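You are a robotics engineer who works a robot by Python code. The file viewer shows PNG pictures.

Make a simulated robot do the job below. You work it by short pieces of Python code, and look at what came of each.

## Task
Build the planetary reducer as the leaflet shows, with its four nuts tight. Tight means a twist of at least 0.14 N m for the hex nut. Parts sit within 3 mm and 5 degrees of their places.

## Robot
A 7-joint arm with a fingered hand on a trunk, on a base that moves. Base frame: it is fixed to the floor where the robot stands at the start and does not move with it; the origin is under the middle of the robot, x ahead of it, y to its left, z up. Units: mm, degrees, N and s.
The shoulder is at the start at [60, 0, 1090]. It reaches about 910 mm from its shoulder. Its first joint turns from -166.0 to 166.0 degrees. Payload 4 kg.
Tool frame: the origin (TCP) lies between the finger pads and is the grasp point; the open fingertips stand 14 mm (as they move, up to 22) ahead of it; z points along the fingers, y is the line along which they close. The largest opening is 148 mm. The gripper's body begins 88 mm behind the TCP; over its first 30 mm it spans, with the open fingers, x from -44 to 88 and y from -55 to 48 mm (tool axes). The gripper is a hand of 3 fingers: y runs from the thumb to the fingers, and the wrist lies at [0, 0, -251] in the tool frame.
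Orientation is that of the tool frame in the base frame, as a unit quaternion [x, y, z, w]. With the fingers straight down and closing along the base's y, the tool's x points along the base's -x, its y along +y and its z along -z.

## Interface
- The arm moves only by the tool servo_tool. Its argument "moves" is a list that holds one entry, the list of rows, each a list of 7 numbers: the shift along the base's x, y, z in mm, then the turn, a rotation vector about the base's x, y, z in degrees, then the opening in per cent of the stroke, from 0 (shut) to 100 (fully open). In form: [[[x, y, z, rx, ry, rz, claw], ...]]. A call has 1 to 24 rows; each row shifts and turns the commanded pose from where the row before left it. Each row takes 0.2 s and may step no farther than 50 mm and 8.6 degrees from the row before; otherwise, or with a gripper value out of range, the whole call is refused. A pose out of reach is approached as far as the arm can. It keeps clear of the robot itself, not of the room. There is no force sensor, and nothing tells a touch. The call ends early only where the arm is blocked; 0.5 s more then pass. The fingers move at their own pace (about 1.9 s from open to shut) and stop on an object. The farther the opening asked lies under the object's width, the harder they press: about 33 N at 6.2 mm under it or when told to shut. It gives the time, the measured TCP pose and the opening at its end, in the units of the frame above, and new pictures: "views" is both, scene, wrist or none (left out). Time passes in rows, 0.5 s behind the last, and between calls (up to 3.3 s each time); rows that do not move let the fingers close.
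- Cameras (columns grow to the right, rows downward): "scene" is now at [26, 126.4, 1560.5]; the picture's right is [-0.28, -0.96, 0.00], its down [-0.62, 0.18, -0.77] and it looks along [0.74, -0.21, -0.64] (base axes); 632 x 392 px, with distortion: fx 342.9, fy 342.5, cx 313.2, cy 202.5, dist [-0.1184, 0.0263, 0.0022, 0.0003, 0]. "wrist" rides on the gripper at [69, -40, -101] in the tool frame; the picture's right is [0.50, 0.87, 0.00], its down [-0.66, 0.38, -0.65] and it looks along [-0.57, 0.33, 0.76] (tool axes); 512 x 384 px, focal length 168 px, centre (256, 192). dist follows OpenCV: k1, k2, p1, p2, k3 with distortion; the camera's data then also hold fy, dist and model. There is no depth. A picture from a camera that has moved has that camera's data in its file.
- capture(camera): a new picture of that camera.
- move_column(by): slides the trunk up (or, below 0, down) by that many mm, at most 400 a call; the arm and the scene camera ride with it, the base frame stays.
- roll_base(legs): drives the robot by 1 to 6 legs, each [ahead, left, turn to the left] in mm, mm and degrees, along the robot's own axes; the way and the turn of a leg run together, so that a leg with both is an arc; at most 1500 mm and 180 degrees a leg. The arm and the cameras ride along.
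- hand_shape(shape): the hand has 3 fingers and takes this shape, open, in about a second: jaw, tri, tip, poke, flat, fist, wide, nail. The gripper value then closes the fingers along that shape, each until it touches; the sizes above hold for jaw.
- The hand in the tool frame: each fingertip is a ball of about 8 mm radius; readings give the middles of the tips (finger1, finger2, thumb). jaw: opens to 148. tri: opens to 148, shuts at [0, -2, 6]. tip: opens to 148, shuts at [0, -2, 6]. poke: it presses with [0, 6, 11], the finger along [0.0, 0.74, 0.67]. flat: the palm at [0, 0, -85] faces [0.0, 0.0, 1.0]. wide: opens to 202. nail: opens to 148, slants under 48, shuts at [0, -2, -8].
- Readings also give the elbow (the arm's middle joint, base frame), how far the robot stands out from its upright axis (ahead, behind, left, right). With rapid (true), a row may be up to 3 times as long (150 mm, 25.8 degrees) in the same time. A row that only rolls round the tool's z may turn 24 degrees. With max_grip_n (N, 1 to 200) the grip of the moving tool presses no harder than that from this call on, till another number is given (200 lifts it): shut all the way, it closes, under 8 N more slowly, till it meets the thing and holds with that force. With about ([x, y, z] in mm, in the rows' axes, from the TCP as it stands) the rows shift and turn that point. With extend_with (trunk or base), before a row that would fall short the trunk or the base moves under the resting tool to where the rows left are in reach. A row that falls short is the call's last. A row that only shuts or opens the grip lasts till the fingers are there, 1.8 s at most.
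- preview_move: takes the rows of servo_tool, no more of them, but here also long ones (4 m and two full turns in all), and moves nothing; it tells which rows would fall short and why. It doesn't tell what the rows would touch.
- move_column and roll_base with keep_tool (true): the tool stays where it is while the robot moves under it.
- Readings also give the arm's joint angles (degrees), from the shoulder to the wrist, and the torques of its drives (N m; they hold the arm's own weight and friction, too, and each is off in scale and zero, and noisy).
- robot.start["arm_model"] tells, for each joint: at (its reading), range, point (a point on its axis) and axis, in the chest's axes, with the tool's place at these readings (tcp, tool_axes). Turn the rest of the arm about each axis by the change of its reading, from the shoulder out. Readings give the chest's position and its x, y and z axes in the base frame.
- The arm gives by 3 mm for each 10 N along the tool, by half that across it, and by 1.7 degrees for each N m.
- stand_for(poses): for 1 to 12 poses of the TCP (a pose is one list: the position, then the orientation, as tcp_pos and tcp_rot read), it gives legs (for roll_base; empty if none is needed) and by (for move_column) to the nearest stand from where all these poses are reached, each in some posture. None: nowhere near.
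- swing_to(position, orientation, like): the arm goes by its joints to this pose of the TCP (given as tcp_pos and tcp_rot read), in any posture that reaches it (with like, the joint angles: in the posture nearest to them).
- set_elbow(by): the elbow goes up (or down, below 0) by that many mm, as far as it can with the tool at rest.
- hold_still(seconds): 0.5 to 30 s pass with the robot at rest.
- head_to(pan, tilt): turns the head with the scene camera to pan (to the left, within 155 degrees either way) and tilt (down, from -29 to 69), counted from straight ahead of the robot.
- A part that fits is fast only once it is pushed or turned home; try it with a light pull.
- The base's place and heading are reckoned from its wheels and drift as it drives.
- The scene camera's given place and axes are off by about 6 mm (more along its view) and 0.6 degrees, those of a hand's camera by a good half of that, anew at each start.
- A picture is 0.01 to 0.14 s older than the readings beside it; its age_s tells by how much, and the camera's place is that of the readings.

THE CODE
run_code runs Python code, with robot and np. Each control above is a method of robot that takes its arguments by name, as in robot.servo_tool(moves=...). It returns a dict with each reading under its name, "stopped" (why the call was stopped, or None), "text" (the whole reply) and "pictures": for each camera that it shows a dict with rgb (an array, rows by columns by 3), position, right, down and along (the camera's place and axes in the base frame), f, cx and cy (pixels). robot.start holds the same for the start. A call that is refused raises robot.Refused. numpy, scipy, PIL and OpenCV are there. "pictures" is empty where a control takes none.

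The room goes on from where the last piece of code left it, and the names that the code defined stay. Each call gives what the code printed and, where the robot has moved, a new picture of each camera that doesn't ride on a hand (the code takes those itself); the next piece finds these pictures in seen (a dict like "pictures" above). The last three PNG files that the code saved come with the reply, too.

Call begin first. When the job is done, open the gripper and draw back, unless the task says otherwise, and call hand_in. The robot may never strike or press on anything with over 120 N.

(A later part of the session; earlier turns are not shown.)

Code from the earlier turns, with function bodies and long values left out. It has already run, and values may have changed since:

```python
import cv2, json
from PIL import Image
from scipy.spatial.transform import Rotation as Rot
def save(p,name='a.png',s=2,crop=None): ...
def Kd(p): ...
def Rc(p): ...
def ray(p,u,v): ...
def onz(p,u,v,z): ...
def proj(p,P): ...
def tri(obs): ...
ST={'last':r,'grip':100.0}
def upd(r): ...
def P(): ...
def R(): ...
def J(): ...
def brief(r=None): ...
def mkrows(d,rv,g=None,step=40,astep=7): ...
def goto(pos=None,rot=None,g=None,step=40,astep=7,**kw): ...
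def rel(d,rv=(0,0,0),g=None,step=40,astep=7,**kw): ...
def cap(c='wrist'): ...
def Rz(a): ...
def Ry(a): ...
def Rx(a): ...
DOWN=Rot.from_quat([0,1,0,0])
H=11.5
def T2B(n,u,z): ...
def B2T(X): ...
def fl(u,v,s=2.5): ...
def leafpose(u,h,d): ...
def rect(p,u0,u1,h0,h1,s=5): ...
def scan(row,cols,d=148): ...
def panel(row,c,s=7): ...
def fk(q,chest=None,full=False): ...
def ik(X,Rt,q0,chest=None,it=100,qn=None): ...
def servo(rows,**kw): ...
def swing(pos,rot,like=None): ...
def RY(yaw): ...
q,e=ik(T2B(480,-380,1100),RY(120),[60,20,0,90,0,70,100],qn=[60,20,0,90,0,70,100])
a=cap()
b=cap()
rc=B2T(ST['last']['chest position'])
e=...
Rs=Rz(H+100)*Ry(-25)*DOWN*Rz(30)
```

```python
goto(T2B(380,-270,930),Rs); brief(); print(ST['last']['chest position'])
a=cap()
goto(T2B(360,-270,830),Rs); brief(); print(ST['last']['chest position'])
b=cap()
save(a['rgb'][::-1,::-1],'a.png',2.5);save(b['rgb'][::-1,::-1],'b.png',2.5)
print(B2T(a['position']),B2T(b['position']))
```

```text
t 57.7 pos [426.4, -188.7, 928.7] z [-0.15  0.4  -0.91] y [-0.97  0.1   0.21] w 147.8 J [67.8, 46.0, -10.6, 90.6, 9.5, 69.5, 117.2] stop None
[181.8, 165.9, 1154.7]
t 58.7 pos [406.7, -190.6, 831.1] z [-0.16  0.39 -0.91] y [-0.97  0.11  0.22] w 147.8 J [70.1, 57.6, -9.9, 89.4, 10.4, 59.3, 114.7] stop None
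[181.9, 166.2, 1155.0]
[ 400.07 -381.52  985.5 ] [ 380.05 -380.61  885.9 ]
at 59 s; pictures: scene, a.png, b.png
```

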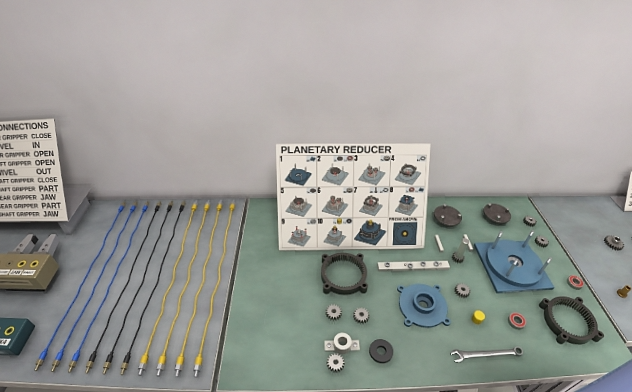

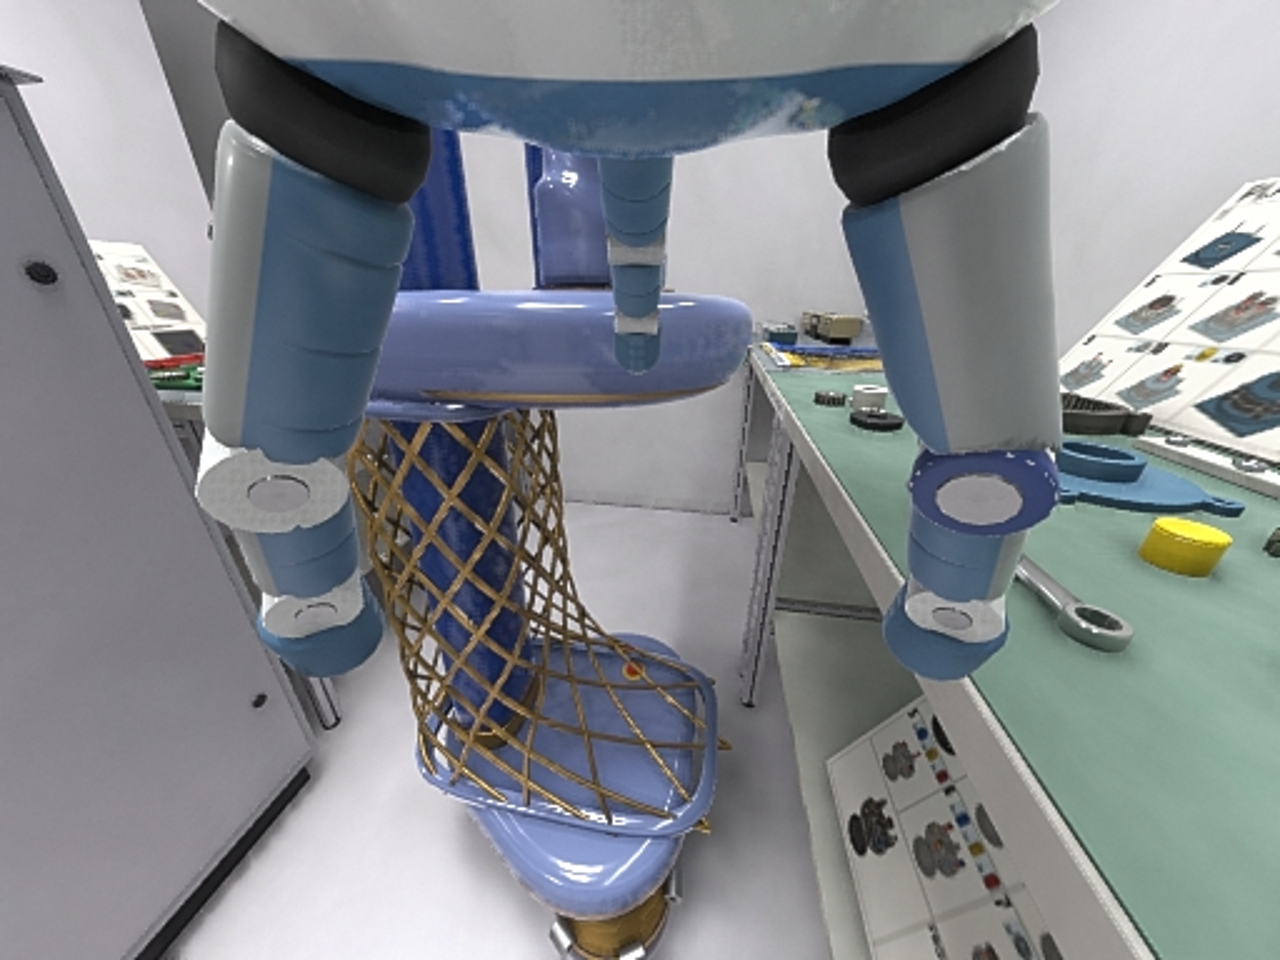

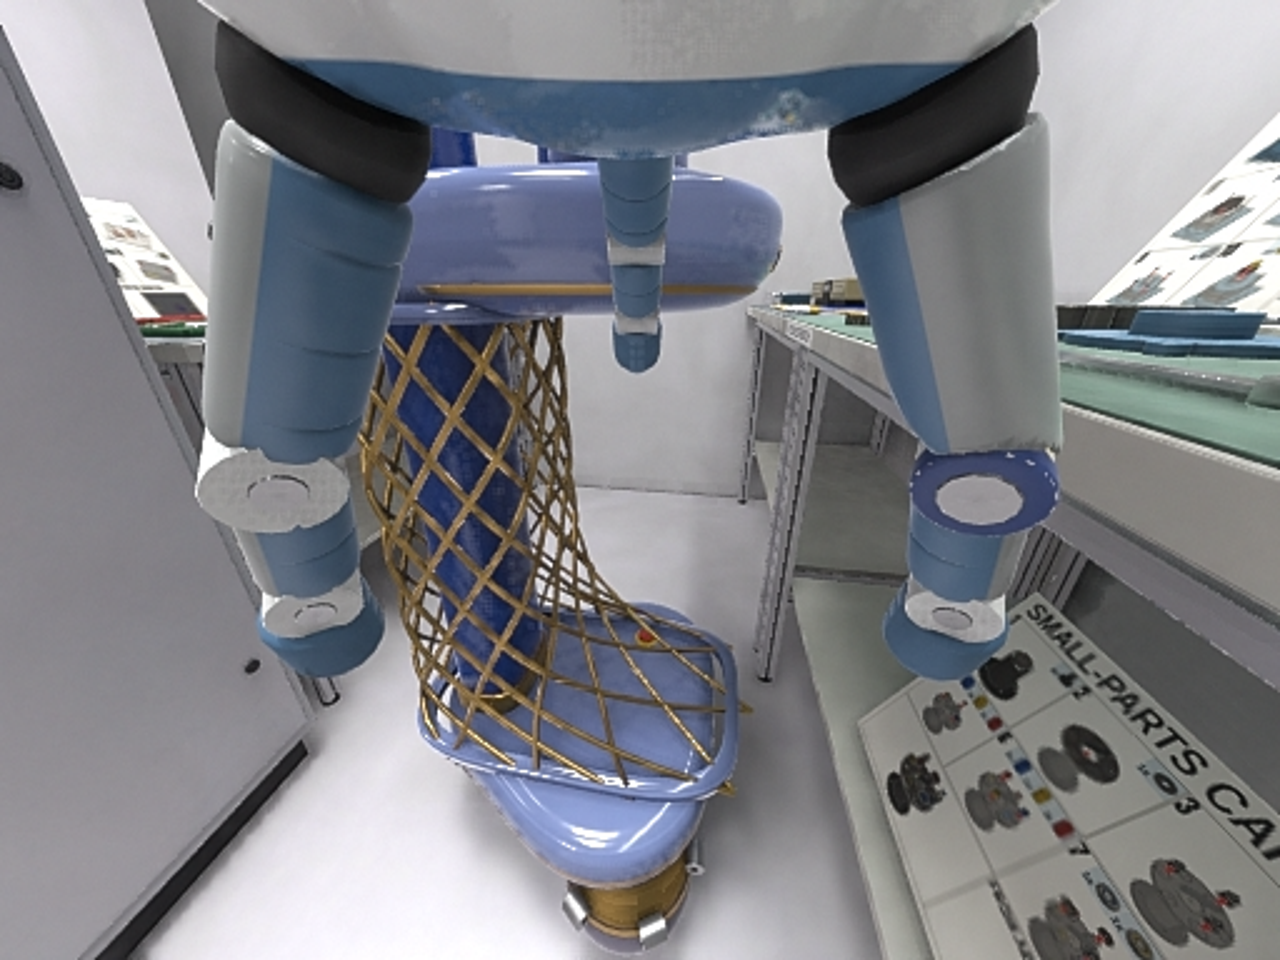

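```python
rc=B2T(ST['last']['chest position']);print(rc)
for n,x,y in [('leafcorner',(827,760),(858,722)),('shelfcorner',(776,612),(793,580)),('spike1',(730,746),(752,709)),('spike2',(710,830),(734,794)),('leg',(750,707),(766,682)),('gold',(425,394),(420,289)),('jewel',(632,669),(646,637))]:
    X,e=tri([(a,*fl(*x)),(b,*fl(*y))]);print(n,B2T(X),B2T(X)-rc,np.round(e,1).tolist())
def onu(p,uv,u):
    r_=B2T(ray(p,*uv));o=B2T(p['position']);return o+r_*(u-o[1])/r_[1]
for x in [(783,230),(778,265),(760,288),(735,302),(700,310),(670,314),(600,318)]:
    print(x,onu(b,fl(*x),rc[1])-[rc[0],0,0])
for x in [(753,325),(745,360),(725,385),(700,397),(660,405),(600,409)]:
    print(x,onu(a,fl(*x),rc[1]-40)-[rc[0],0,0])
def onzT(p,uv,z): return B2T(onz(p,*uv,z))
print([onzT(a,fl(*x),845) for x in[(1150,958),(900,575),(800,425)]],[onzT(b,fl(*x),845) for x in[(1275,465),(1065,405),(870,345)]])
print([onzT(b,fl(*x),z) for z in (200,250,300) for x in[(870,950),(820,700)]])
```

```text
[ 211.38  126.6  1155.  ]
leafcorner [632.86 106.97 281.55] [ 421.48  -19.63 -873.45] [[-0.2, -0.2], [0.2, 0.2]]
shelfcorner [596.72 475.18 264.8 ] [ 385.33  348.59 -890.2 ] [[0.0, -0.0], [-0.0, 0.0]]
spike1 [476.5  110.85 270.44] [ 265.11  -15.75 -884.56] [[0.0, -0.0], [-0.0, 0.0]]
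spike2 [446.54  -6.48 243.52] [ 235.15 -133.08 -911.48] [[0.0, 0.0], [-0.0, 0.0]]
leg [562.95 429.13 -23.12] [  351.56   302.53 -1178.12] [[-0.0, -0.0], [0.0, 0.0]]
gold [114.55  -4.18 890.21] [ -96.83 -130.78 -264.79] [[0.3, -0.0], [-0.3, -0.0]]
jewel [278.27 257.78 248.96] [  66.89  131.18 -906.04] [[-0.3, -0.1], [0.4, 0.2]]
(783, 230) [229.12 126.6  943.04]
(778, 265) [228.16 126.6  911.48]
(760, 288) [212.3  126.6  889.79]
(735, 302) [187.31 126.6  876.07]
(700, 310) [149.83 126.6  867.97]
(670, 314) [116.42 126.6  863.78]
(600, 318) [ 34.66 126.6  859.34]
(753, 325) [225.19  86.6  954.75]
(745, 360) [220.87  86.6  919.87]
(725, 385) [202.43  86.6  892.84]
(700, 397) [176.29  86.6  878.51]
(660, 405) [131.7   86.6  867.34]
(600, 409) [ 60.86  86.6  859.21]
[array([ 509.82, -318.28,  845.  ]), array([ 508.58, -172.52,  845.  ]), array([503.75, 112.63, 845.  ])] [array([ 521.84, -256.05,  845.  ]), array([ 515.61, -194.18,  845.  ]), array([507.2 ,  10.72, 845.  ])]
[array([ 598.04, -120.97,  200.  ]), array([611.87, 206.5 , 200.  ]), array([ 582.15, -139.89,  250.  ]), array([594.97, 163.7 , 250.  ]), array([ 566.26, -158.82,  300.  ]), array([578.08, 120.9 , 300.  ])]
at 59 s; pictures: none, as the robot has not moved
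```

```python
goto(T2B(380,-270,1100),RY(100)); brief()
q,e=ik(T2B(620,0,1130),RY(0),[0,10,0,110,0,60,-60],qn=[0,10,0,110,0,60,-60]);print(q,e)
swing(T2B(620,0,1130),RY(0),q); brief()
r=upd(robot.roll_base(legs=[[0,-370,0]])); print(r['text'])
print(B2T(r['chest position']))
r=upd(robot.head_to(pan=-10,tilt=58))
save(r['pictures']['scene'],'a.png',2.5)
```

```text
t 60.6 pos [427.5, -188.9, 1097.4] z [ 0. -0. -1.] y [-0.99  0.15 -0.  ] w 147.8 J [60.1, 13.6, -15.9, 106.1, 4.3, 60.8, 121.6] stop None
[ 10.95   4.61  -8.56 111.05   0.76  64.39 -80.45] 1.7394626919292906e-13
t 64.1 pos [607.8, 124.4, 1129.6] z [-0.   -0.01 -1.  ] y [ 0.32  0.95 -0.01] w 147.8 J [13.7, 4.8, -5.5, 110.8, 0.1, 64.5, -79.9] stop None
clock: 66.8
tcp_pos: [676.6, -247.1, 1130.6]
tcp_rot: [0.168, 0.986, -0.001, -0.002]
gripper_width: 147.8
shape: jaw
fingertips: [[71.0, 41.3, 6.8], [-71.8, 41.6, 6.7], [0.4, -82.2, 6.9]]
joint angles: [13.8, 4.8, -5.5, 110.8, 0.2, 64.5, -79.8]
joint torques: [-0.85, -8.57, 0.23, -5.96, 0.06, 0.14, 0.05]
elbow: [375.0, -195.8, 1486.2]
trunk travel left (down, up): [-590.0, 0.0]
robot x, y, heading: [247.0, -201.4, 10.4]
stands out: [502.0, 340.0, 329.0, 318.0]
chest position: [250.2, -200.2, 1155.3]
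chest axes: [[0.984, 0.1782, 0.0], [-0.1782, 0.984, 0.0003], [0.0001, -0.0003, 1.0]]
head pan, tilt: [-0.1, 42.1]
[ 205.26 -246.06 1155.3 ]
at 68 s; pictures: scene, a.png
```

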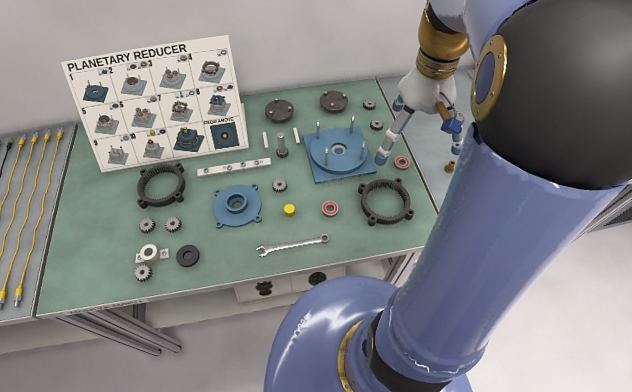

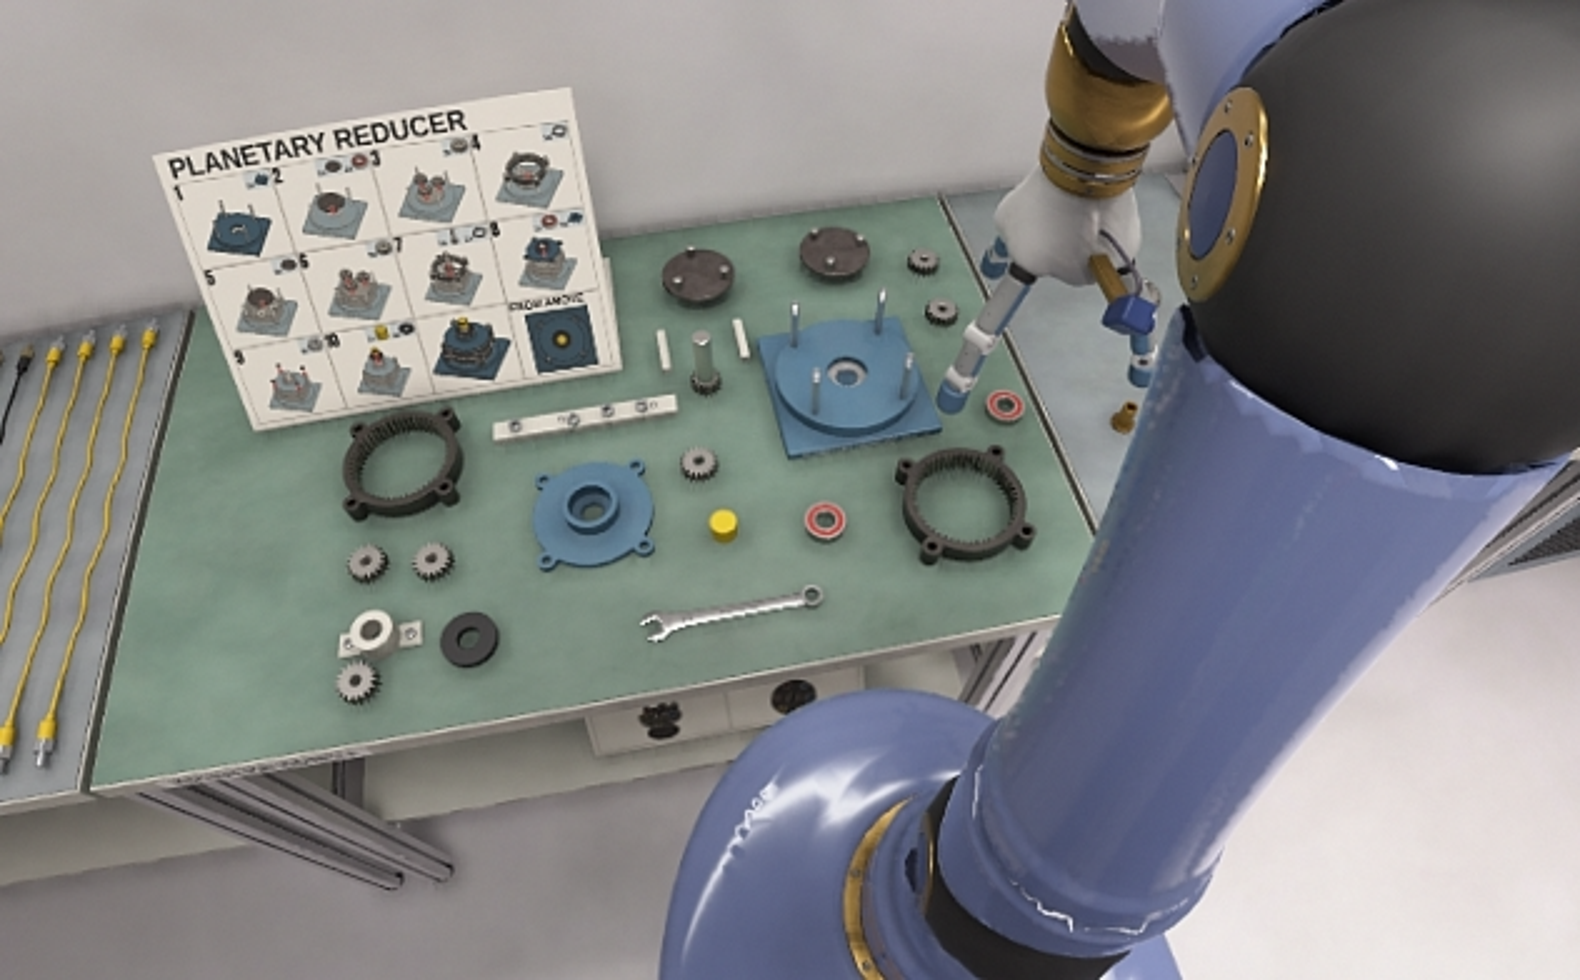

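```python
s1=r['pictures']['scene']
print([onzT(s1,(u/2.5,v/2.5),845) for u,v in [(92,788),(580,706),(1055,613),(941,196)]],[onzT(s1,(u/2.5,v/2.5),z) for u,v,z in [(848,372,875),(723,521,865),(469,636,852)]])
r=upd(robot.roll_base(legs=[[50,0,1]])); print(r['stopped'],r['robot x, y, heading'],B2T(r['chest position']),r['stands out'])
r=upd(robot.roll_base(legs=[[40,0,0]])); print(r['stopped'],r['robot x, y, heading'],B2T(r['chest position']),r['stands out'])
s2=r['pictures']['scene']
save(s2,'a.png',2.5)
```

```text
[array([507.51, 490.75, 845.  ]), array([508.28,  26.57, 845.  ]), array([ 512.15, -434.63,  845.  ]), array([1139.92, -510.92,  845.  ])] [array([ 824.95, -299.55,  875.  ]), array([ 666.48, -133.21,  865.  ]), array([594.68, 126.  , 852.  ])]
None [296.4, -188.6, 11.5] [ 257.77 -244.81 1155.  ] [504.0, 340.0, 325.0, 317.0]
None [336.2, -181.5, 10.9] [ 295.64 -245.26 1156.  ] [502.0, 341.0, 325.0, 317.0]
at 70 s; pictures: scene, a.png
```

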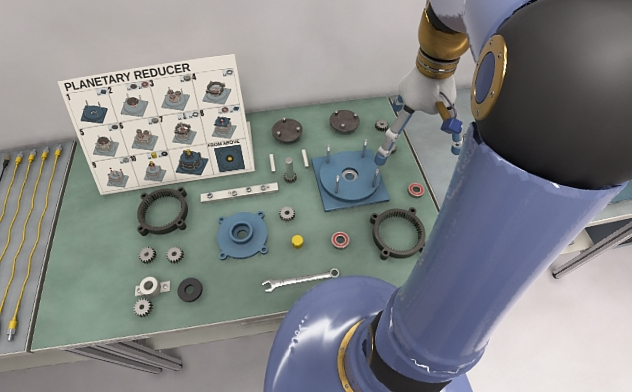

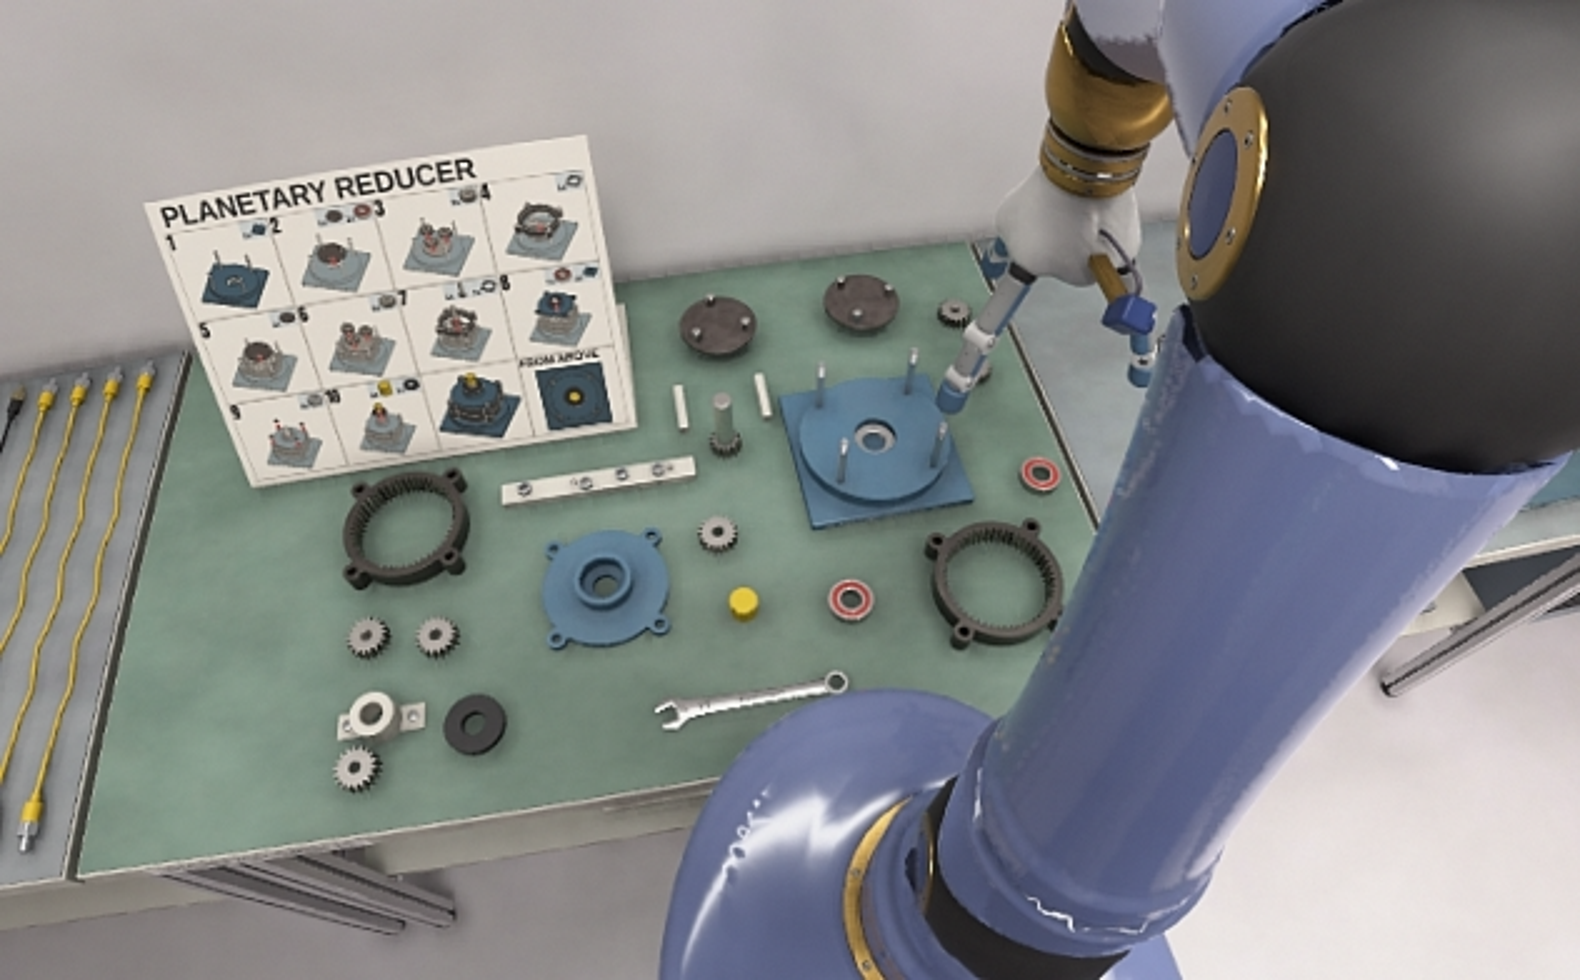

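```python
RH=Rz(H); RHm=RH.as_matrix()
def PT(r=None): return B2T(np.array((r or ST['last'])['tcp_pos'],float))
def RT(r=None): return RH.inv()*Rot.from_quat((r or ST['last'])['tcp_rot'])
def YAW(yaw,tilt=0,tdir=0):
    "tool down, camera looking along 'yaw' (bench axes); optional tilt of the fingers toward tdir"
    return Rz(tdir)*Ry(-tilt)*Rz(-tdir)*Rz(yaw)*DOWN*Rz(30)
CM={'p':PT(),'R':RT()}
def sync(): CM['p']=PT();CM['R']=RT()
def info(tag=''):
    r=ST['last'];e=(RT()*CM['R'].inv()).as_rotvec(degrees=True)
    print(tag,'t',r['clock'],'cmd',CM['p'].round(1),'err',(PT()-CM['p']).round(1),'rot err',e.round(2),'w',r['gripper_width'],'J',r['joint angles'],'cz',r['chest position'][2])
def rowsT(rows,**kw):
    "rows in bench axes; keeps track of the commanded pose"
    for i in range(0,len(rows),24):
        ch=rows[i:i+24]
        rb=[[float(x) for x in list(RHm@np.array(q[:3],float))+list(RHm@np.array(q[3:6],float))+[q[6]]] for q in ch]
        k2=dict(kw); ab=None
        if 'about' in kw:
            ab=CM['R'].inv().apply(np.array(kw['about'],float)) if i==0 else abt
            abt=ab
            k2['about']=[float(x) for x in RHm@CM['R'].apply(ab)]
        out=upd(robot.servo_tool(moves=[rb],**k2))
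        ST['grip']=float(ch[-1][6])
        for q in ch:
            dR=Rot.from_rotvec(q[3:6],degrees=True)
            if ab is not None:
                o=CM['R'].apply(ab); CM['p']=CM['p']+o-dR.apply(o)
            CM['p']=CM['p']+np.array(q[:3]);CM['R']=dR*CM['R']
        ST['short']='out of reach' in out['text']
        if ST['short']: print([l for l in out['text'].split('\n') if 'reach' in l]); sync(); return out
        if out['stopped']: print('STOPPED',out['stopped']); sync(); return out
    return out
def go(pos=None,rot=None,g=None,step=40,astep=7,**kw):
    d=np.zeros(3) if pos is None else np.array(pos,float)-CM['p']
    rv=np.zeros(3) if rot is None else (rot*CM['R'].inv()).as_rotvec(degrees=True)
    return rowsT(mkrows(d,rv,g,step,astep),**kw)
def mv(d,rv=(0,0,0),g=None,step=40,astep=7,**kw):
    return rowsT(mkrows(np.array(d,float),np.array(rv,float),g,step,astep),**kw)
def swingT(pos,rot,like=None):
    r=swing(RH.apply(pos),RH*rot,like); CM['p']=np.array(pos,float);CM['R']=rot; return r
def toT(q):
    q=dict(q)
    for k in('position','right','down','along'): q[k]=RHm.T@np.array(q[k],float)
    return q
ALL=[]
def shot(c='wrist'):
    q=toT(robot.capture(camera=c)['pictures'][c]); q['tcp']=PT();q['R']=RT();q['cp']=CM['p'].copy();q['cR']=CM['R'];q['J']=J();q['cam']=c;q['r']={k:v for k,v in ST['last'].items() if k!='pictures'}
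    ALL.append(q); return q
def ikT(pos,rot,q0=None,qn=None): return ik(RH.apply(pos),RH*rot,J() if q0 is None else q0,qn=qn)
def show(q,name='a.png',s=2.5,crop=None):
    rgb=q['rgb']
    if crop is not None:
        x0,y0,x1,y1=[int(v) for v in crop]; rgb=rgb[max(0,y0):y1,max(0,x0):x1]
    save(rgb,name,s)
go([823,-300,1020],YAW(0)); info()
a=shot(); show(a)
print(CM['R'].inv().apply(a['position']-a['tcp']), a['R'].inv().apply(Rc(a).T))
```

```text
t 71.5 cmd [ 823. -300. 1020.] err [ 1.2 -5.2 -2.7] rot err [-0.13  0.3   0.08] w 147.8 J [5.7, 28.6, -1.2, 98.3, 0.3, 53.5, -67.3] cz 1154.4
[ 68.23 -36.85 -99.6 ] [[ 0.5   0.87  0.  ]
 [-0.66  0.38 -0.65]
 [-0.57  0.33  0.76]]
at 71 s; pictures: scene, a.png
```

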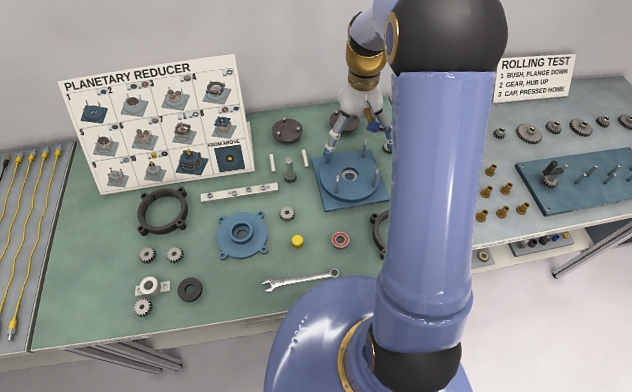

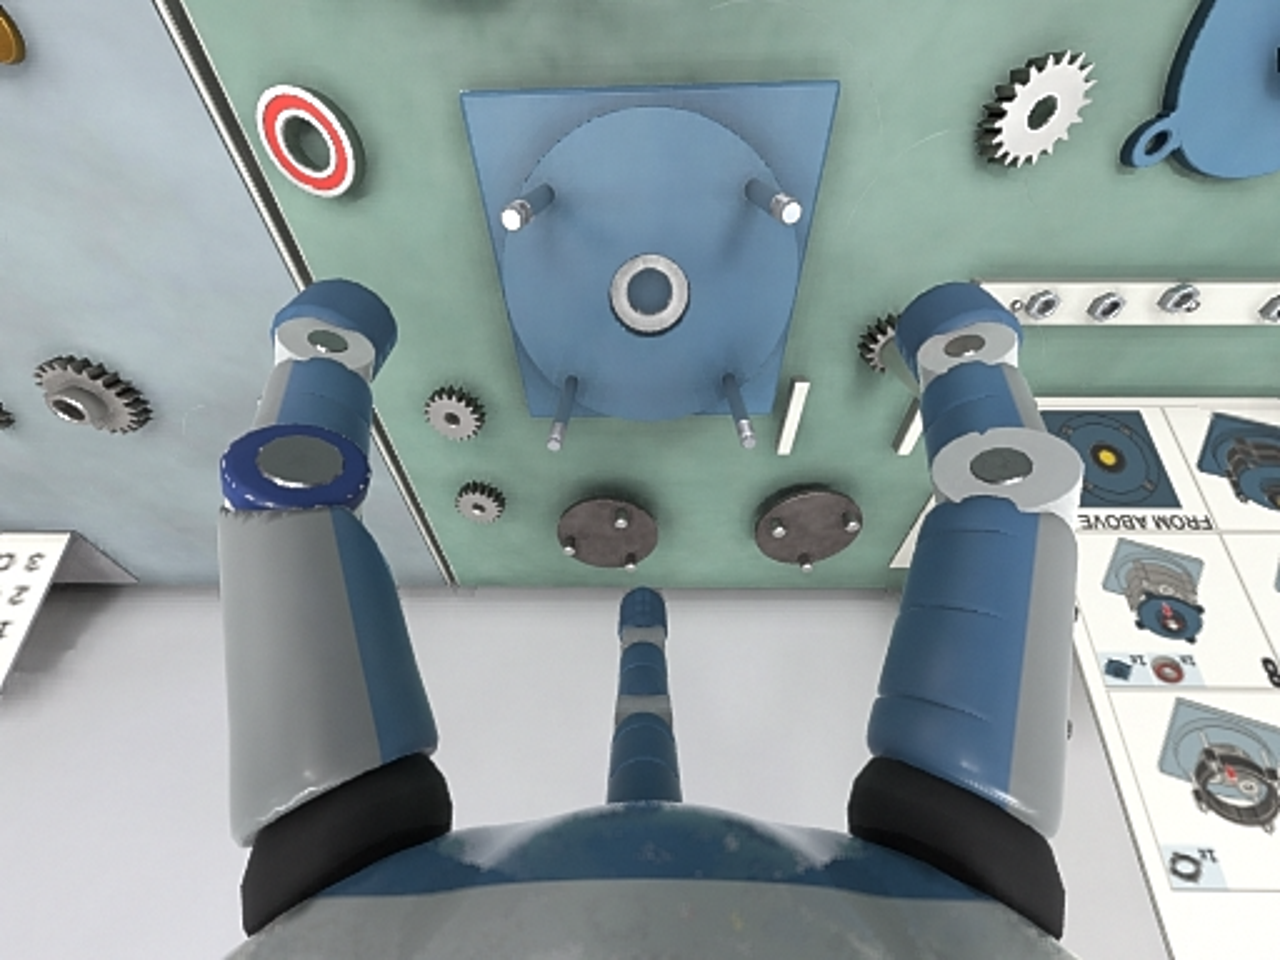

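```python
camT=np.array([69,-40,-101.]);
TS=[]
for k in range(12):
    d=[10,0,0] if k%2==0 else [-10,0,0]
    mv(d); q=shot(); TS.append(q)
    x,RR=fk(J()); x=B2T(x)
    print((q['tcp']-q['cp']).round(2),(q['position']-q['cR'].apply(camT)-q['cp']).round(2),(x-q['cp']).round(2),(q['R']*q['cR'].inv()).as_rotvec(degrees=True).round(2),Rot.from_matrix(Rc(q)@Rc(a).T).as_rotvec(degrees=True).round(2))
print(robot.capture(camera='wrist')['pictures']['wrist']['position'],robot.capture(camera='wrist')['pictures']['wrist']['position'])
np.set_printoptions(precision=4);print(robot.capture(camera='wrist')['pictures']['wrist']['along']);np.set_printoptions(precision=2)
g=lambda q:cv2.cvtColor(q['rgb'],cv2.COLOR_RGB2GRAY).astype(np.float32)[20:180,175:345]
for q in TS[1::2]:
    M=np.eye(2,3,dtype=np.float32);cc,M=cv2.findTransformECC(g(a),g(q),M,cv2.MOTION_TRANSLATION,(3,100,1e-6),None,3);print(M[:,2].round(3),cc)
```

```text
[ 0.62 -1.55 -1.6 ] [ 1.75 -0.62 -1.7 ] [-0.21 -1.94 -1.31] [-0.28  0.23  0.08] [ 0.07 -0.16 -0.02]
[-0.27 -1.89 -0.8 ] [ 2.14 -2.23 -1.7 ] [-1.07 -2.32 -1.07] [-0.32  0.12  0.08] [ 0.01 -0.31  0.03]
[-2.38 -0.23  0.9 ] [-1.31 -1.63 -0.1 ] [-2.8  -1.68  0.52] [-0.28  0.23  0.08] [ 0.03 -0.17  0.08]
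[-1.74 -1.08 -2.1 ] [-0.37  0.01 -2.7 ] [-2.65 -0.83 -0.57] [-0.32  0.12  0.08] [ 0.03 -0.24 -0.03]
[-0.61  0.43  0.9 ] [ 0.32  0.9  -1.4 ] [-2.14 -1.28 -0.22] [-0.28  0.23  0.08] [ 0.06 -0.06  0.04]
[-1.13 -1.61  1.2 ] [ 0.17  1.13 -0.3 ] [-2.76 -1.62  0.8 ] [-0.32  0.12  0.08] [ 0.01 -0.26  0.01]
[-1.24 -0.66  1.  ] [ 0.19  1.23 -0.  ] [-1.97 -0.74  0.74] [-0.24  0.34  0.2 ] [0.11 0.07 0.05]
[-1.69  0.65  2.3 ] [-0.15  1.09 -0.3 ] [-1.65 -0.48  1.76] [-0.15 -0.07  0.08] [ 0.06 -0.32  0.07]
[-0.67  0.65  2.1 ] [ 1.82  2.22 -0.3 ] [-1.08  1.33  1.63] [-0.35  0.38  0.2 ] [ 0.01 -0.04  0.06]
[-0.1   0.94  2.3 ] [ 1.48  0.55 -0.1 ] [-0.57 -0.45  1.77] [-0.25 -0.03  0.08] [ 0.03 -0.2   0.11]
[-1.26  1.79  0.2 ] [ 0.29  3.25 -1.4 ] [-1.57  0.69 -0.47] [-0.32  0.12  0.08] [ 0.07 -0.03  0.01]
[-0.09  0.53  0.2 ] [ 1.8   1.61 -1.8 ] [-0.54  0.36 -0.53] [-0.36  0.01  0.08] [ 0.   -0.32  0.08]
[ 789.6 -144.  1119.2] [ 789.6 -144.  1119.2]
[ 0.6406  0.1288 -0.757 ]
[-1.33 -0.09] 0.9458025432127746
[-2.49  1.01] 0.8896059488095829
[-2.55  0.47] 0.8791877904532719
[-3.39 -0.36] 0.8694303096575247
[-3.08 -0.48] 0.8980417003369753
[-3.21 -0.17] 0.941719836954692
at 79 s; pictures: scene
```

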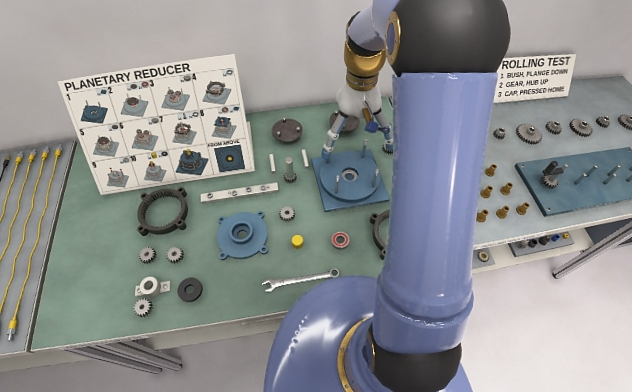

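```python
CAL=[]
for i,yaw in enumerate([0,45,90,60,15,-30,-60,-90,-120,-150,-180,-210,-225,-195,-165,-135,-105,-75,-45,-15]):
    z=[975,1020][i%2]
    sync()
    go([823,-300,z],YAW(yaw)); 
    CAL.append(shot())
info()
save(np.vstack([np.hstack([CAL[i*3+j]['rgb'] for j in range(3)]) for i in range(3)]),'a.png',1.2)
show(CAL[0],'b.png',3,(130,0,390,260))
```

```text
t 107.8 cmd [ 823. -300. 1020.] err [ 1.1 -1.8  2.8] rot err [ 0.25 -0.26  0.04] w 147.8 J [3.5, 27.6, -4.1, 98.9, 2.8, 53.3, -54.1] cz 1155.3
at 108 s; pictures: scene, a.png, b.png
```

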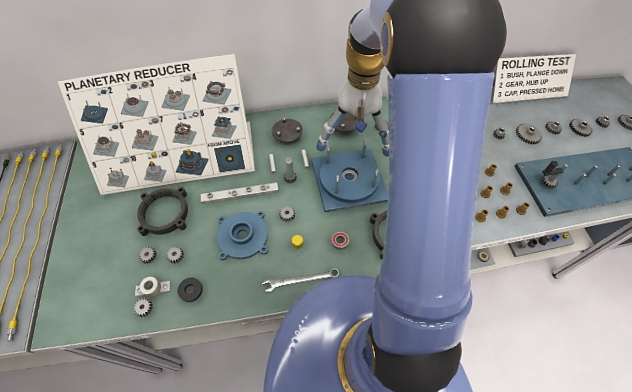

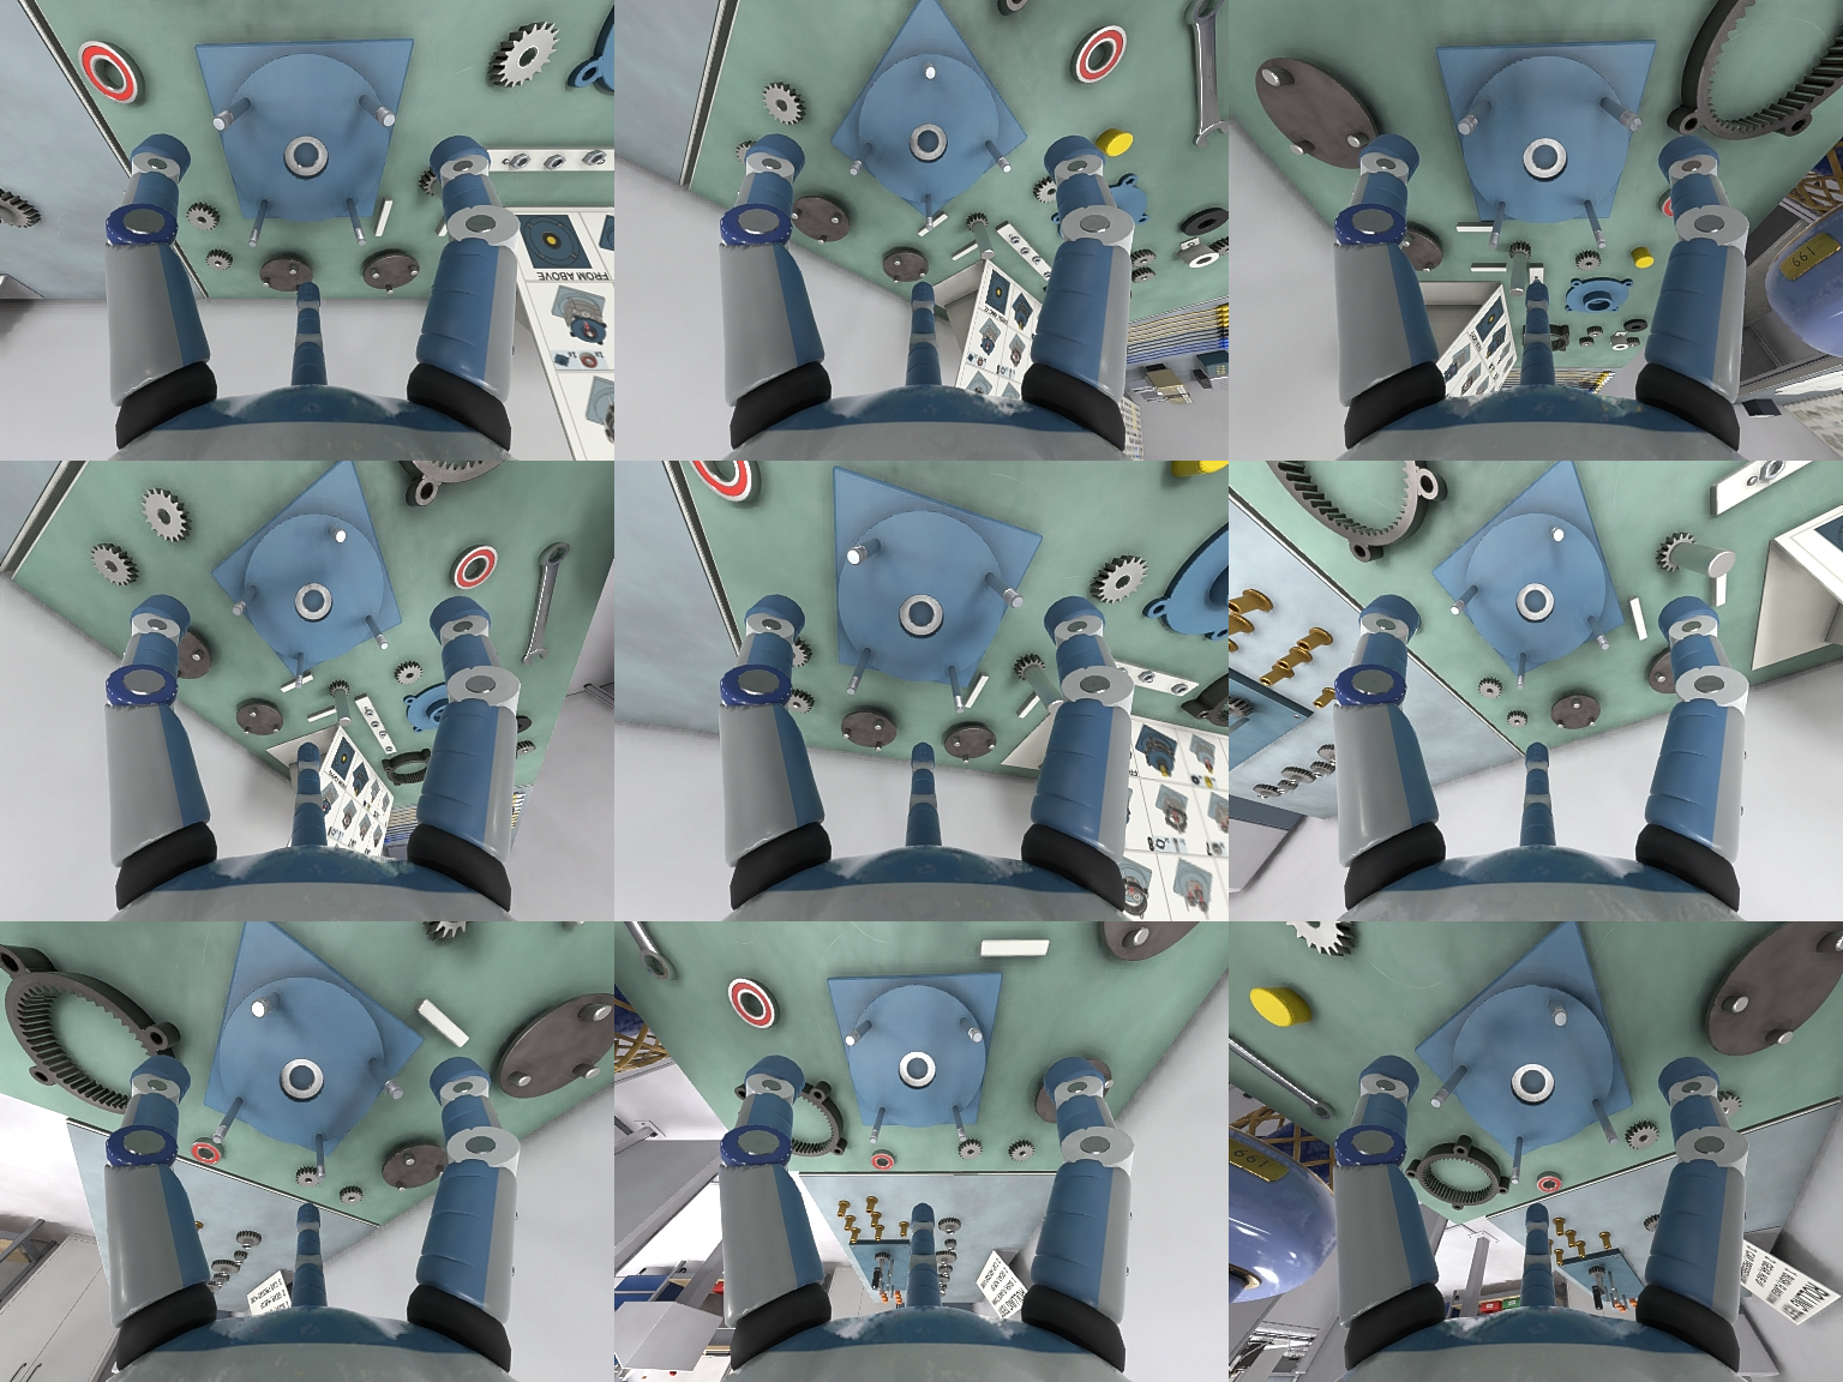

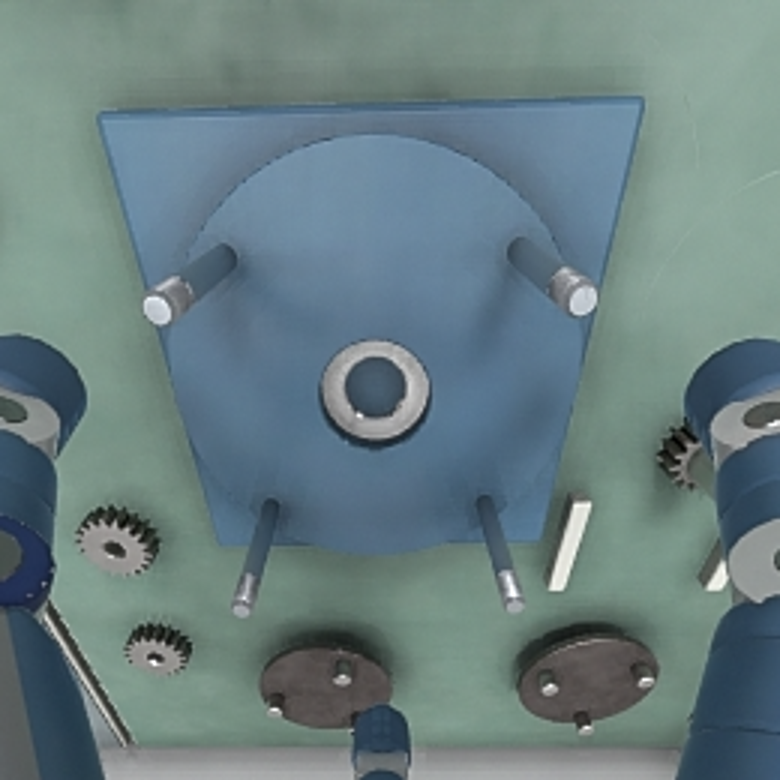

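```python
from scipy.optimize import least_squares
from scipy.ndimage import map_coordinates, gaussian_filter, gaussian_filter1d
def pj(q,X,cam=None):
    "array pixel coordinates (pixel centres on whole numbers)"
    o,Rm=cam if cam is not None else getcam(q)
    c=(np.asarray(X,float)-o)@Rm
    z=np.maximum(c[...,2],1e-3);x=c[...,0]/z;y=c[...,1]/z
    if 'dist' in q:
        k1,k2,p1,p2,k3=q['dist'];r2=x*x+y*y;f=1+k1*r2+k2*r2*r2+k3*r2**3
        x,y=x*f+2*p1*x*y+p2*(r2+2*x*x),y*f+p1*(r2+2*y*y)+2*p2*x*y
    return np.stack([q['f']*x+q['cx']-0.5,q.get('fy',q['f'])*y+q['cy']-0.5],-1)
def orth(M):
    U,_,V=np.linalg.svd(M);return U@V
def getcam(q):
    if 'fit' in q: return q['fit']
    return np.array(q['position'],float),orth(Rc(q))
def rayq(q,u,v):
    o,Rm=getcam(q);K,d=Kd(q)
    n=cv2.undistortPointsIter(np.array([[[u+0.5,v+0.5]]],float),K,d,None,None,(3,50,1e-9))[0,0]
    r=Rm@np.array([n[0],n[1],1]);return o,r/np.linalg.norm(r)
def atz(q,u,v,z):
    o,r=rayq(q,u,v);return o+r*(z-o[2])/r[2]
def triq(obs):
    A=np.zeros((3,3));b=np.zeros(3)
    for q,u,v in obs:
        o,r=rayq(q,u,v);M=np.eye(3)-np.outer(r,r);A+=M;b+=M@o
    X=np.linalg.solve(A,b);return X,np.round([pj(q,X)-[u,v] for q,u,v in obs],1).tolist()
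def ortho(q,c,half,z,s=4):
    "view from above at height z; picture up = +n (x), picture left = +u (y)"
    hx,hy=(half,half) if np.isscalar(half) else half
    a=c[0]+hx-(np.arange(int(2*hx*s))+0.5)/s;b=c[1]+hy-(np.arange(int(2*hy*s))+0.5)/s
    A,B=np.meshgrid(a,b,indexing='ij');X=np.stack([A,B,np.full_like(A,z)],-1)
    m=pj(q,X).astype(np.float32)
    return cv2.remap(q['rgb'],m[...,0],m[...,1],cv2.INTER_CUBIC)
def px(u,v,s,x0=0,y0=0): return (x0+(u+0.5)/s-0.5,y0+(v+0.5)/s-0.5)
q0=CAL[0];q2=CAL[2]
f0=lambda u,v:px(u,v,3,130,0); f2=lambda u,v:(px(u,v,1.2)[0]-1024,px(u,v,1.2)[1])
for n,a_,b_ in [('corner',(99,114),(1655,41)),('corner',(218,545),(1436,47)),('studtop',(156,307),(1634,121)),('studtop',(241,609),(1466,127)),('studtop',(514,605),(1493,243)),('studtop',(581,299),(1601,243)),('white',(375,390),(1545,158)),('studfoot',(227,256),(1609,103))]:
    print(n,triq([(q0,*f0(*a_)),(q2,*f2(*b_))]))
```

```text
corner (array([ 735.63, -385.31,  865.67]), [[-0.9, -0.7], [-0.9, 0.8]])
corner (array([ 901.17, -382.17,  865.96]), [[-0.3, -0.2], [-0.3, 0.5]])
studtop (array([ 770.46, -350.11,  948.88]), [[-0.7, -0.5], [-0.7, 0.5]])
studtop (array([ 864.57, -347.09,  950.12]), [[-0.5, -0.5], [-0.7, 1.0]])
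studtop (array([ 863.09, -252.67,  948.69]), [[-0.9, -1.2], [-0.8, 1.3]])
studtop (array([ 768.38, -254.39,  949.2 ]), [[-0.5, -0.7], [-0.4, 0.4]])
white (array([ 816.01, -300.58,  876.69]), [[-0.4, -0.4], [-0.4, 0.5]])
studfoot (array([ 768.55, -348.23,  888.8 ]), [[-1.7, -1.5], [-1.7, 1.6]])
at 108 s; pictures: none, as the robot has not moved
```

```python
def prep(q):
    if 'img' not in q:
        q['img']=q['rgb'].astype(np.float32)
    return q['img']
def samp(img,uv):
    m=np.ascontiguousarray(uv,dtype=np.float32)
    return cv2.remap(img,m[...,0],m[...,1],cv2.INTER_CUBIC,borderMode=cv2.BORDER_REPLICATE)
def handmask(q):
    "rough mask of the fingers in a wrist picture"
    if 'mask' in q: return q['mask']
    m=np.zeros(q['rgb'].shape[:2],np.uint8)
    if q.get('cam')=='wrist':
        tips=np.array(q['r']['fingertips'],float)
        CR=np.array([[0.5,0.866,0],[-0.656,0.379,-0.653],[-0.566,0.327,0.757]]).T
        for t in tips:
            d=t[:2]/max(1e-6,np.linalg.norm(t[:2]))
            i=len(m)
        for t,ang in zip(tips,(30,150,270)):
            d=np.array([np.cos(np.radians(ang)),np.sin(np.radians(ang)),0])
            k=d*38+[0,0,-95]; mid=(k+t)/2+d*max(0,(82-np.linalg.norm(t[:2])))*0.28
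            for s_ in np.linspace(0,1,30):
                X=(1-s_)**2*k+2*s_*(1-s_)*(2*mid-(k+t)/2)+s_*s_*t
                c=(X-camT)@CR; rr=(10.5+4*(1-s_))*167.6/c[2]*np.sqrt(1+(c[0]**2+c[1]**2)/c[2]**2)
                cv2.circle(m,(int(256+167.6*c[0]/c[2]),int(192+167.6*c[1]/c[2])),int(rr+1),1,-1)
        m[318:]=1
    q['mask']=m;return m
def circ(c,r,n=48,a0=0,a1=360,Rm=None):
    t=np.radians(a0+(a1-a0)*(np.arange(n)+0.5)/n)
    X=np.stack([np.cos(t),np.sin(t),0*t],-1);Tn=np.stack([-np.sin(t),np.cos(t),0*t],-1)
    if Rm is not None: X=X@Rm.T;Tn=Tn@Rm.T
    return np.array(c,float)+r*X,Tn
def line(a,b,n=20):
    a=np.array(a,float);b=np.array(b,float);t=((np.arange(n)+0.5)/n)[:,None]
    return a+(b-a)*t,np.tile((b-a)/np.linalg.norm(b-a),(n,1))
def measure(q,X,Tn,W=3,pol=None,cam=None,usemask=True,thr=4):
    """pol: per point colour direction (N,3) of the change from the left (inner, for ccw curves) to the right side, or zeros for any"""
    img=prep(q);o,_=cam if cam is not None else getcam(q)
    p0=pj(q,X,cam);t=pj(q,X+Tn*0.2,cam)-p0;t/=np.linalg.norm(t,axis=1)[:,None]+1e-9
    n=np.stack([-t[:,1],t[:,0]],-1)   # right-hand side of the curve as seen from the camera
    s=np.arange(-W-1.5,W+1.51,0.25)
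    pr=0
    for k in(-0.7,0,0.7): pr=pr+samp(img,p0[:,None,:]+s[None,:,None]*n[:,None,:]+k*t[:,None,:])/3
    gr=gaussian_filter1d(pr,1.6,axis=1,order=1)*4
    mag=np.linalg.norm(gr,axis=2)/1.732
    if pol is not None:
        has=np.linalg.norm(pol,axis=1)>0
        pn=pol/(np.linalg.norm(pol,axis=1)[:,None]+1e-9)
        mag=np.where(has[:,None],np.einsum('ijk,ik->ij',gr,pn)/1.732,mag)
    pk=np.zeros_like(mag,bool);pk[:,1:-1]=(mag[:,1:-1]>=mag[:,:-2])&(mag[:,1:-1]>mag[:,2:])
    sc=np.where(pk&(np.abs(s)<=W)[None],mag*np.exp(-0.5*(s/W*1.1)**2)[None],-1)
    i=np.clip(sc.argmax(1),1,len(s)-2);k=np.arange(len(X))
    a,b,c=mag[k,i-1],mag[k,i],mag[k,i+1]
    off=s[i]+0.25*np.clip(0.5*(a-c)/(a-2*b+c-1e-9),-1,1)
    h,w=img.shape[:2]
    ok=(sc[k,i]>0)&(b>thr)&(p0[:,0]>3)&(p0[:,0]<w-4)&(p0[:,1]>3)&(p0[:,1]<h-4)
    ok&=((X-o)@(cam if cam is not None else getcam(q))[1][:,2])>20
    if usemask:
        m=handmask(q);ok&=m[np.clip(p0[:,1].round().astype(int),0,h-1),np.clip(p0[:,0].round().astype(int),0,w-1)]==0
    return p0+off[:,None]*n,n,ok*np.minimum(1,b/15)
def draw(q,X,name=None,s=4,crop=None,meas=None,col=(255,0,0)):
    p=pj(q,X)
    if crop is None: crop=(p[:,0].min()-15,p[:,1].min()-15,p[:,0].max()+15,p[:,1].max()+15)
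    x0,y0,x1,y1=[int(v) for v in crop];x0=max(x0,0);y0=max(y0,0)
    im=cv2.resize(q['rgb'][y0:y1,x0:x1],None,fx=s,fy=s,interpolation=cv2.INTER_CUBIC)
    for pp,cc in((p,col),(meas,(255,255,0))):
        if pp is None: continue
        for u,v in pp:
            if abs(u)<2000 and abs(v)<2000: cv2.circle(im,(int(round(((u-x0+0.5)*s-0.5)*16)),int(round(((v-y0+0.5)*s-0.5)*16))),16,cc,-1,cv2.LINE_AA,4)
    if name: Image.fromarray(im).save(name)
    return im
def tile(ims,name='a.png',nc=3):
    h=max(i.shape[0] for i in ims);w=max(i.shape[1] for i in ims);nr=(len(ims)+nc-1)//nc
    out=np.full((h*nr,w*min(nc,len(ims)),3),255,np.uint8)
    for k,i in enumerate(ims): out[k//nc*h:k//nc*h+i.shape[0],k%nc*w:k%nc*w+i.shape[1]]=i
    Image.fromarray(out).save(name)
BP=dict(x=816.6,y=-301.2,a=1.3,h=83.,zp=865.8,rd=79.,zd=885.,rs=67.2,zs=949.,rt=3.3,rw=17.5,zw=876.5,ri=10.)
B2G=np.array([0.4,1,-0.6]);LUM=np.ones(3)
def basemodel(b,o=None):
    out=[];Rb=Rz(b['a']).as_matrix();c=np.array([b['x'],b['y'],0])
    for k in range(4):
        Rk=Rb@Rz(90*k).as_matrix()
        X,Tn=line(c+Rk@[b['h'],-b['h']+4,b['zp']],c+Rk@[b['h'],b['h']-4,b['zp']],30)
        out.append((X,Tn,B2G,'plate%d'%k))
        X,Tn=circ(c+Rk@[b['rs']*0.70711,b['rs']*0.70711,b['zs']],b['rt'],10)
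        out.append((X,Tn,-LUM,'stud%d'%k))
    X,Tn=circ(c+[0,0,b['zw']],b['ri'],20);out.append((X,Tn,LUM,'inner'))
    X,Tn=circ(c+[0,0,b['zw']],b['rw'],30);out.append((X,Tn,-LUM,'white'))
    X,Tn=circ(c+[0,0,b['zd']],b['rd'],90);out.append((X,Tn,0*LUM,'disc'))
    return out
def flat(m):
    return np.vstack([e[0] for e in m]),np.vstack([e[1] for e in m]),np.vstack([np.tile(e[2],(len(e[0]),1)) for e in m]),np.concatenate([[e[3]]*len(e[0]) for e in m])
X,Tn,pol,lab=flat(basemodel(BP))
tile([draw(CAL[i],X,s=4) for i in (0,1,6,10)],'a.png',2)
m=handmask(CAL[0]); save((CAL[0]['rgb']*(1-0.5*m[...,None])).astype(np.uint8),'b.png',1.5)
```

```text
at 108 s; pictures: a.png, b.png
```

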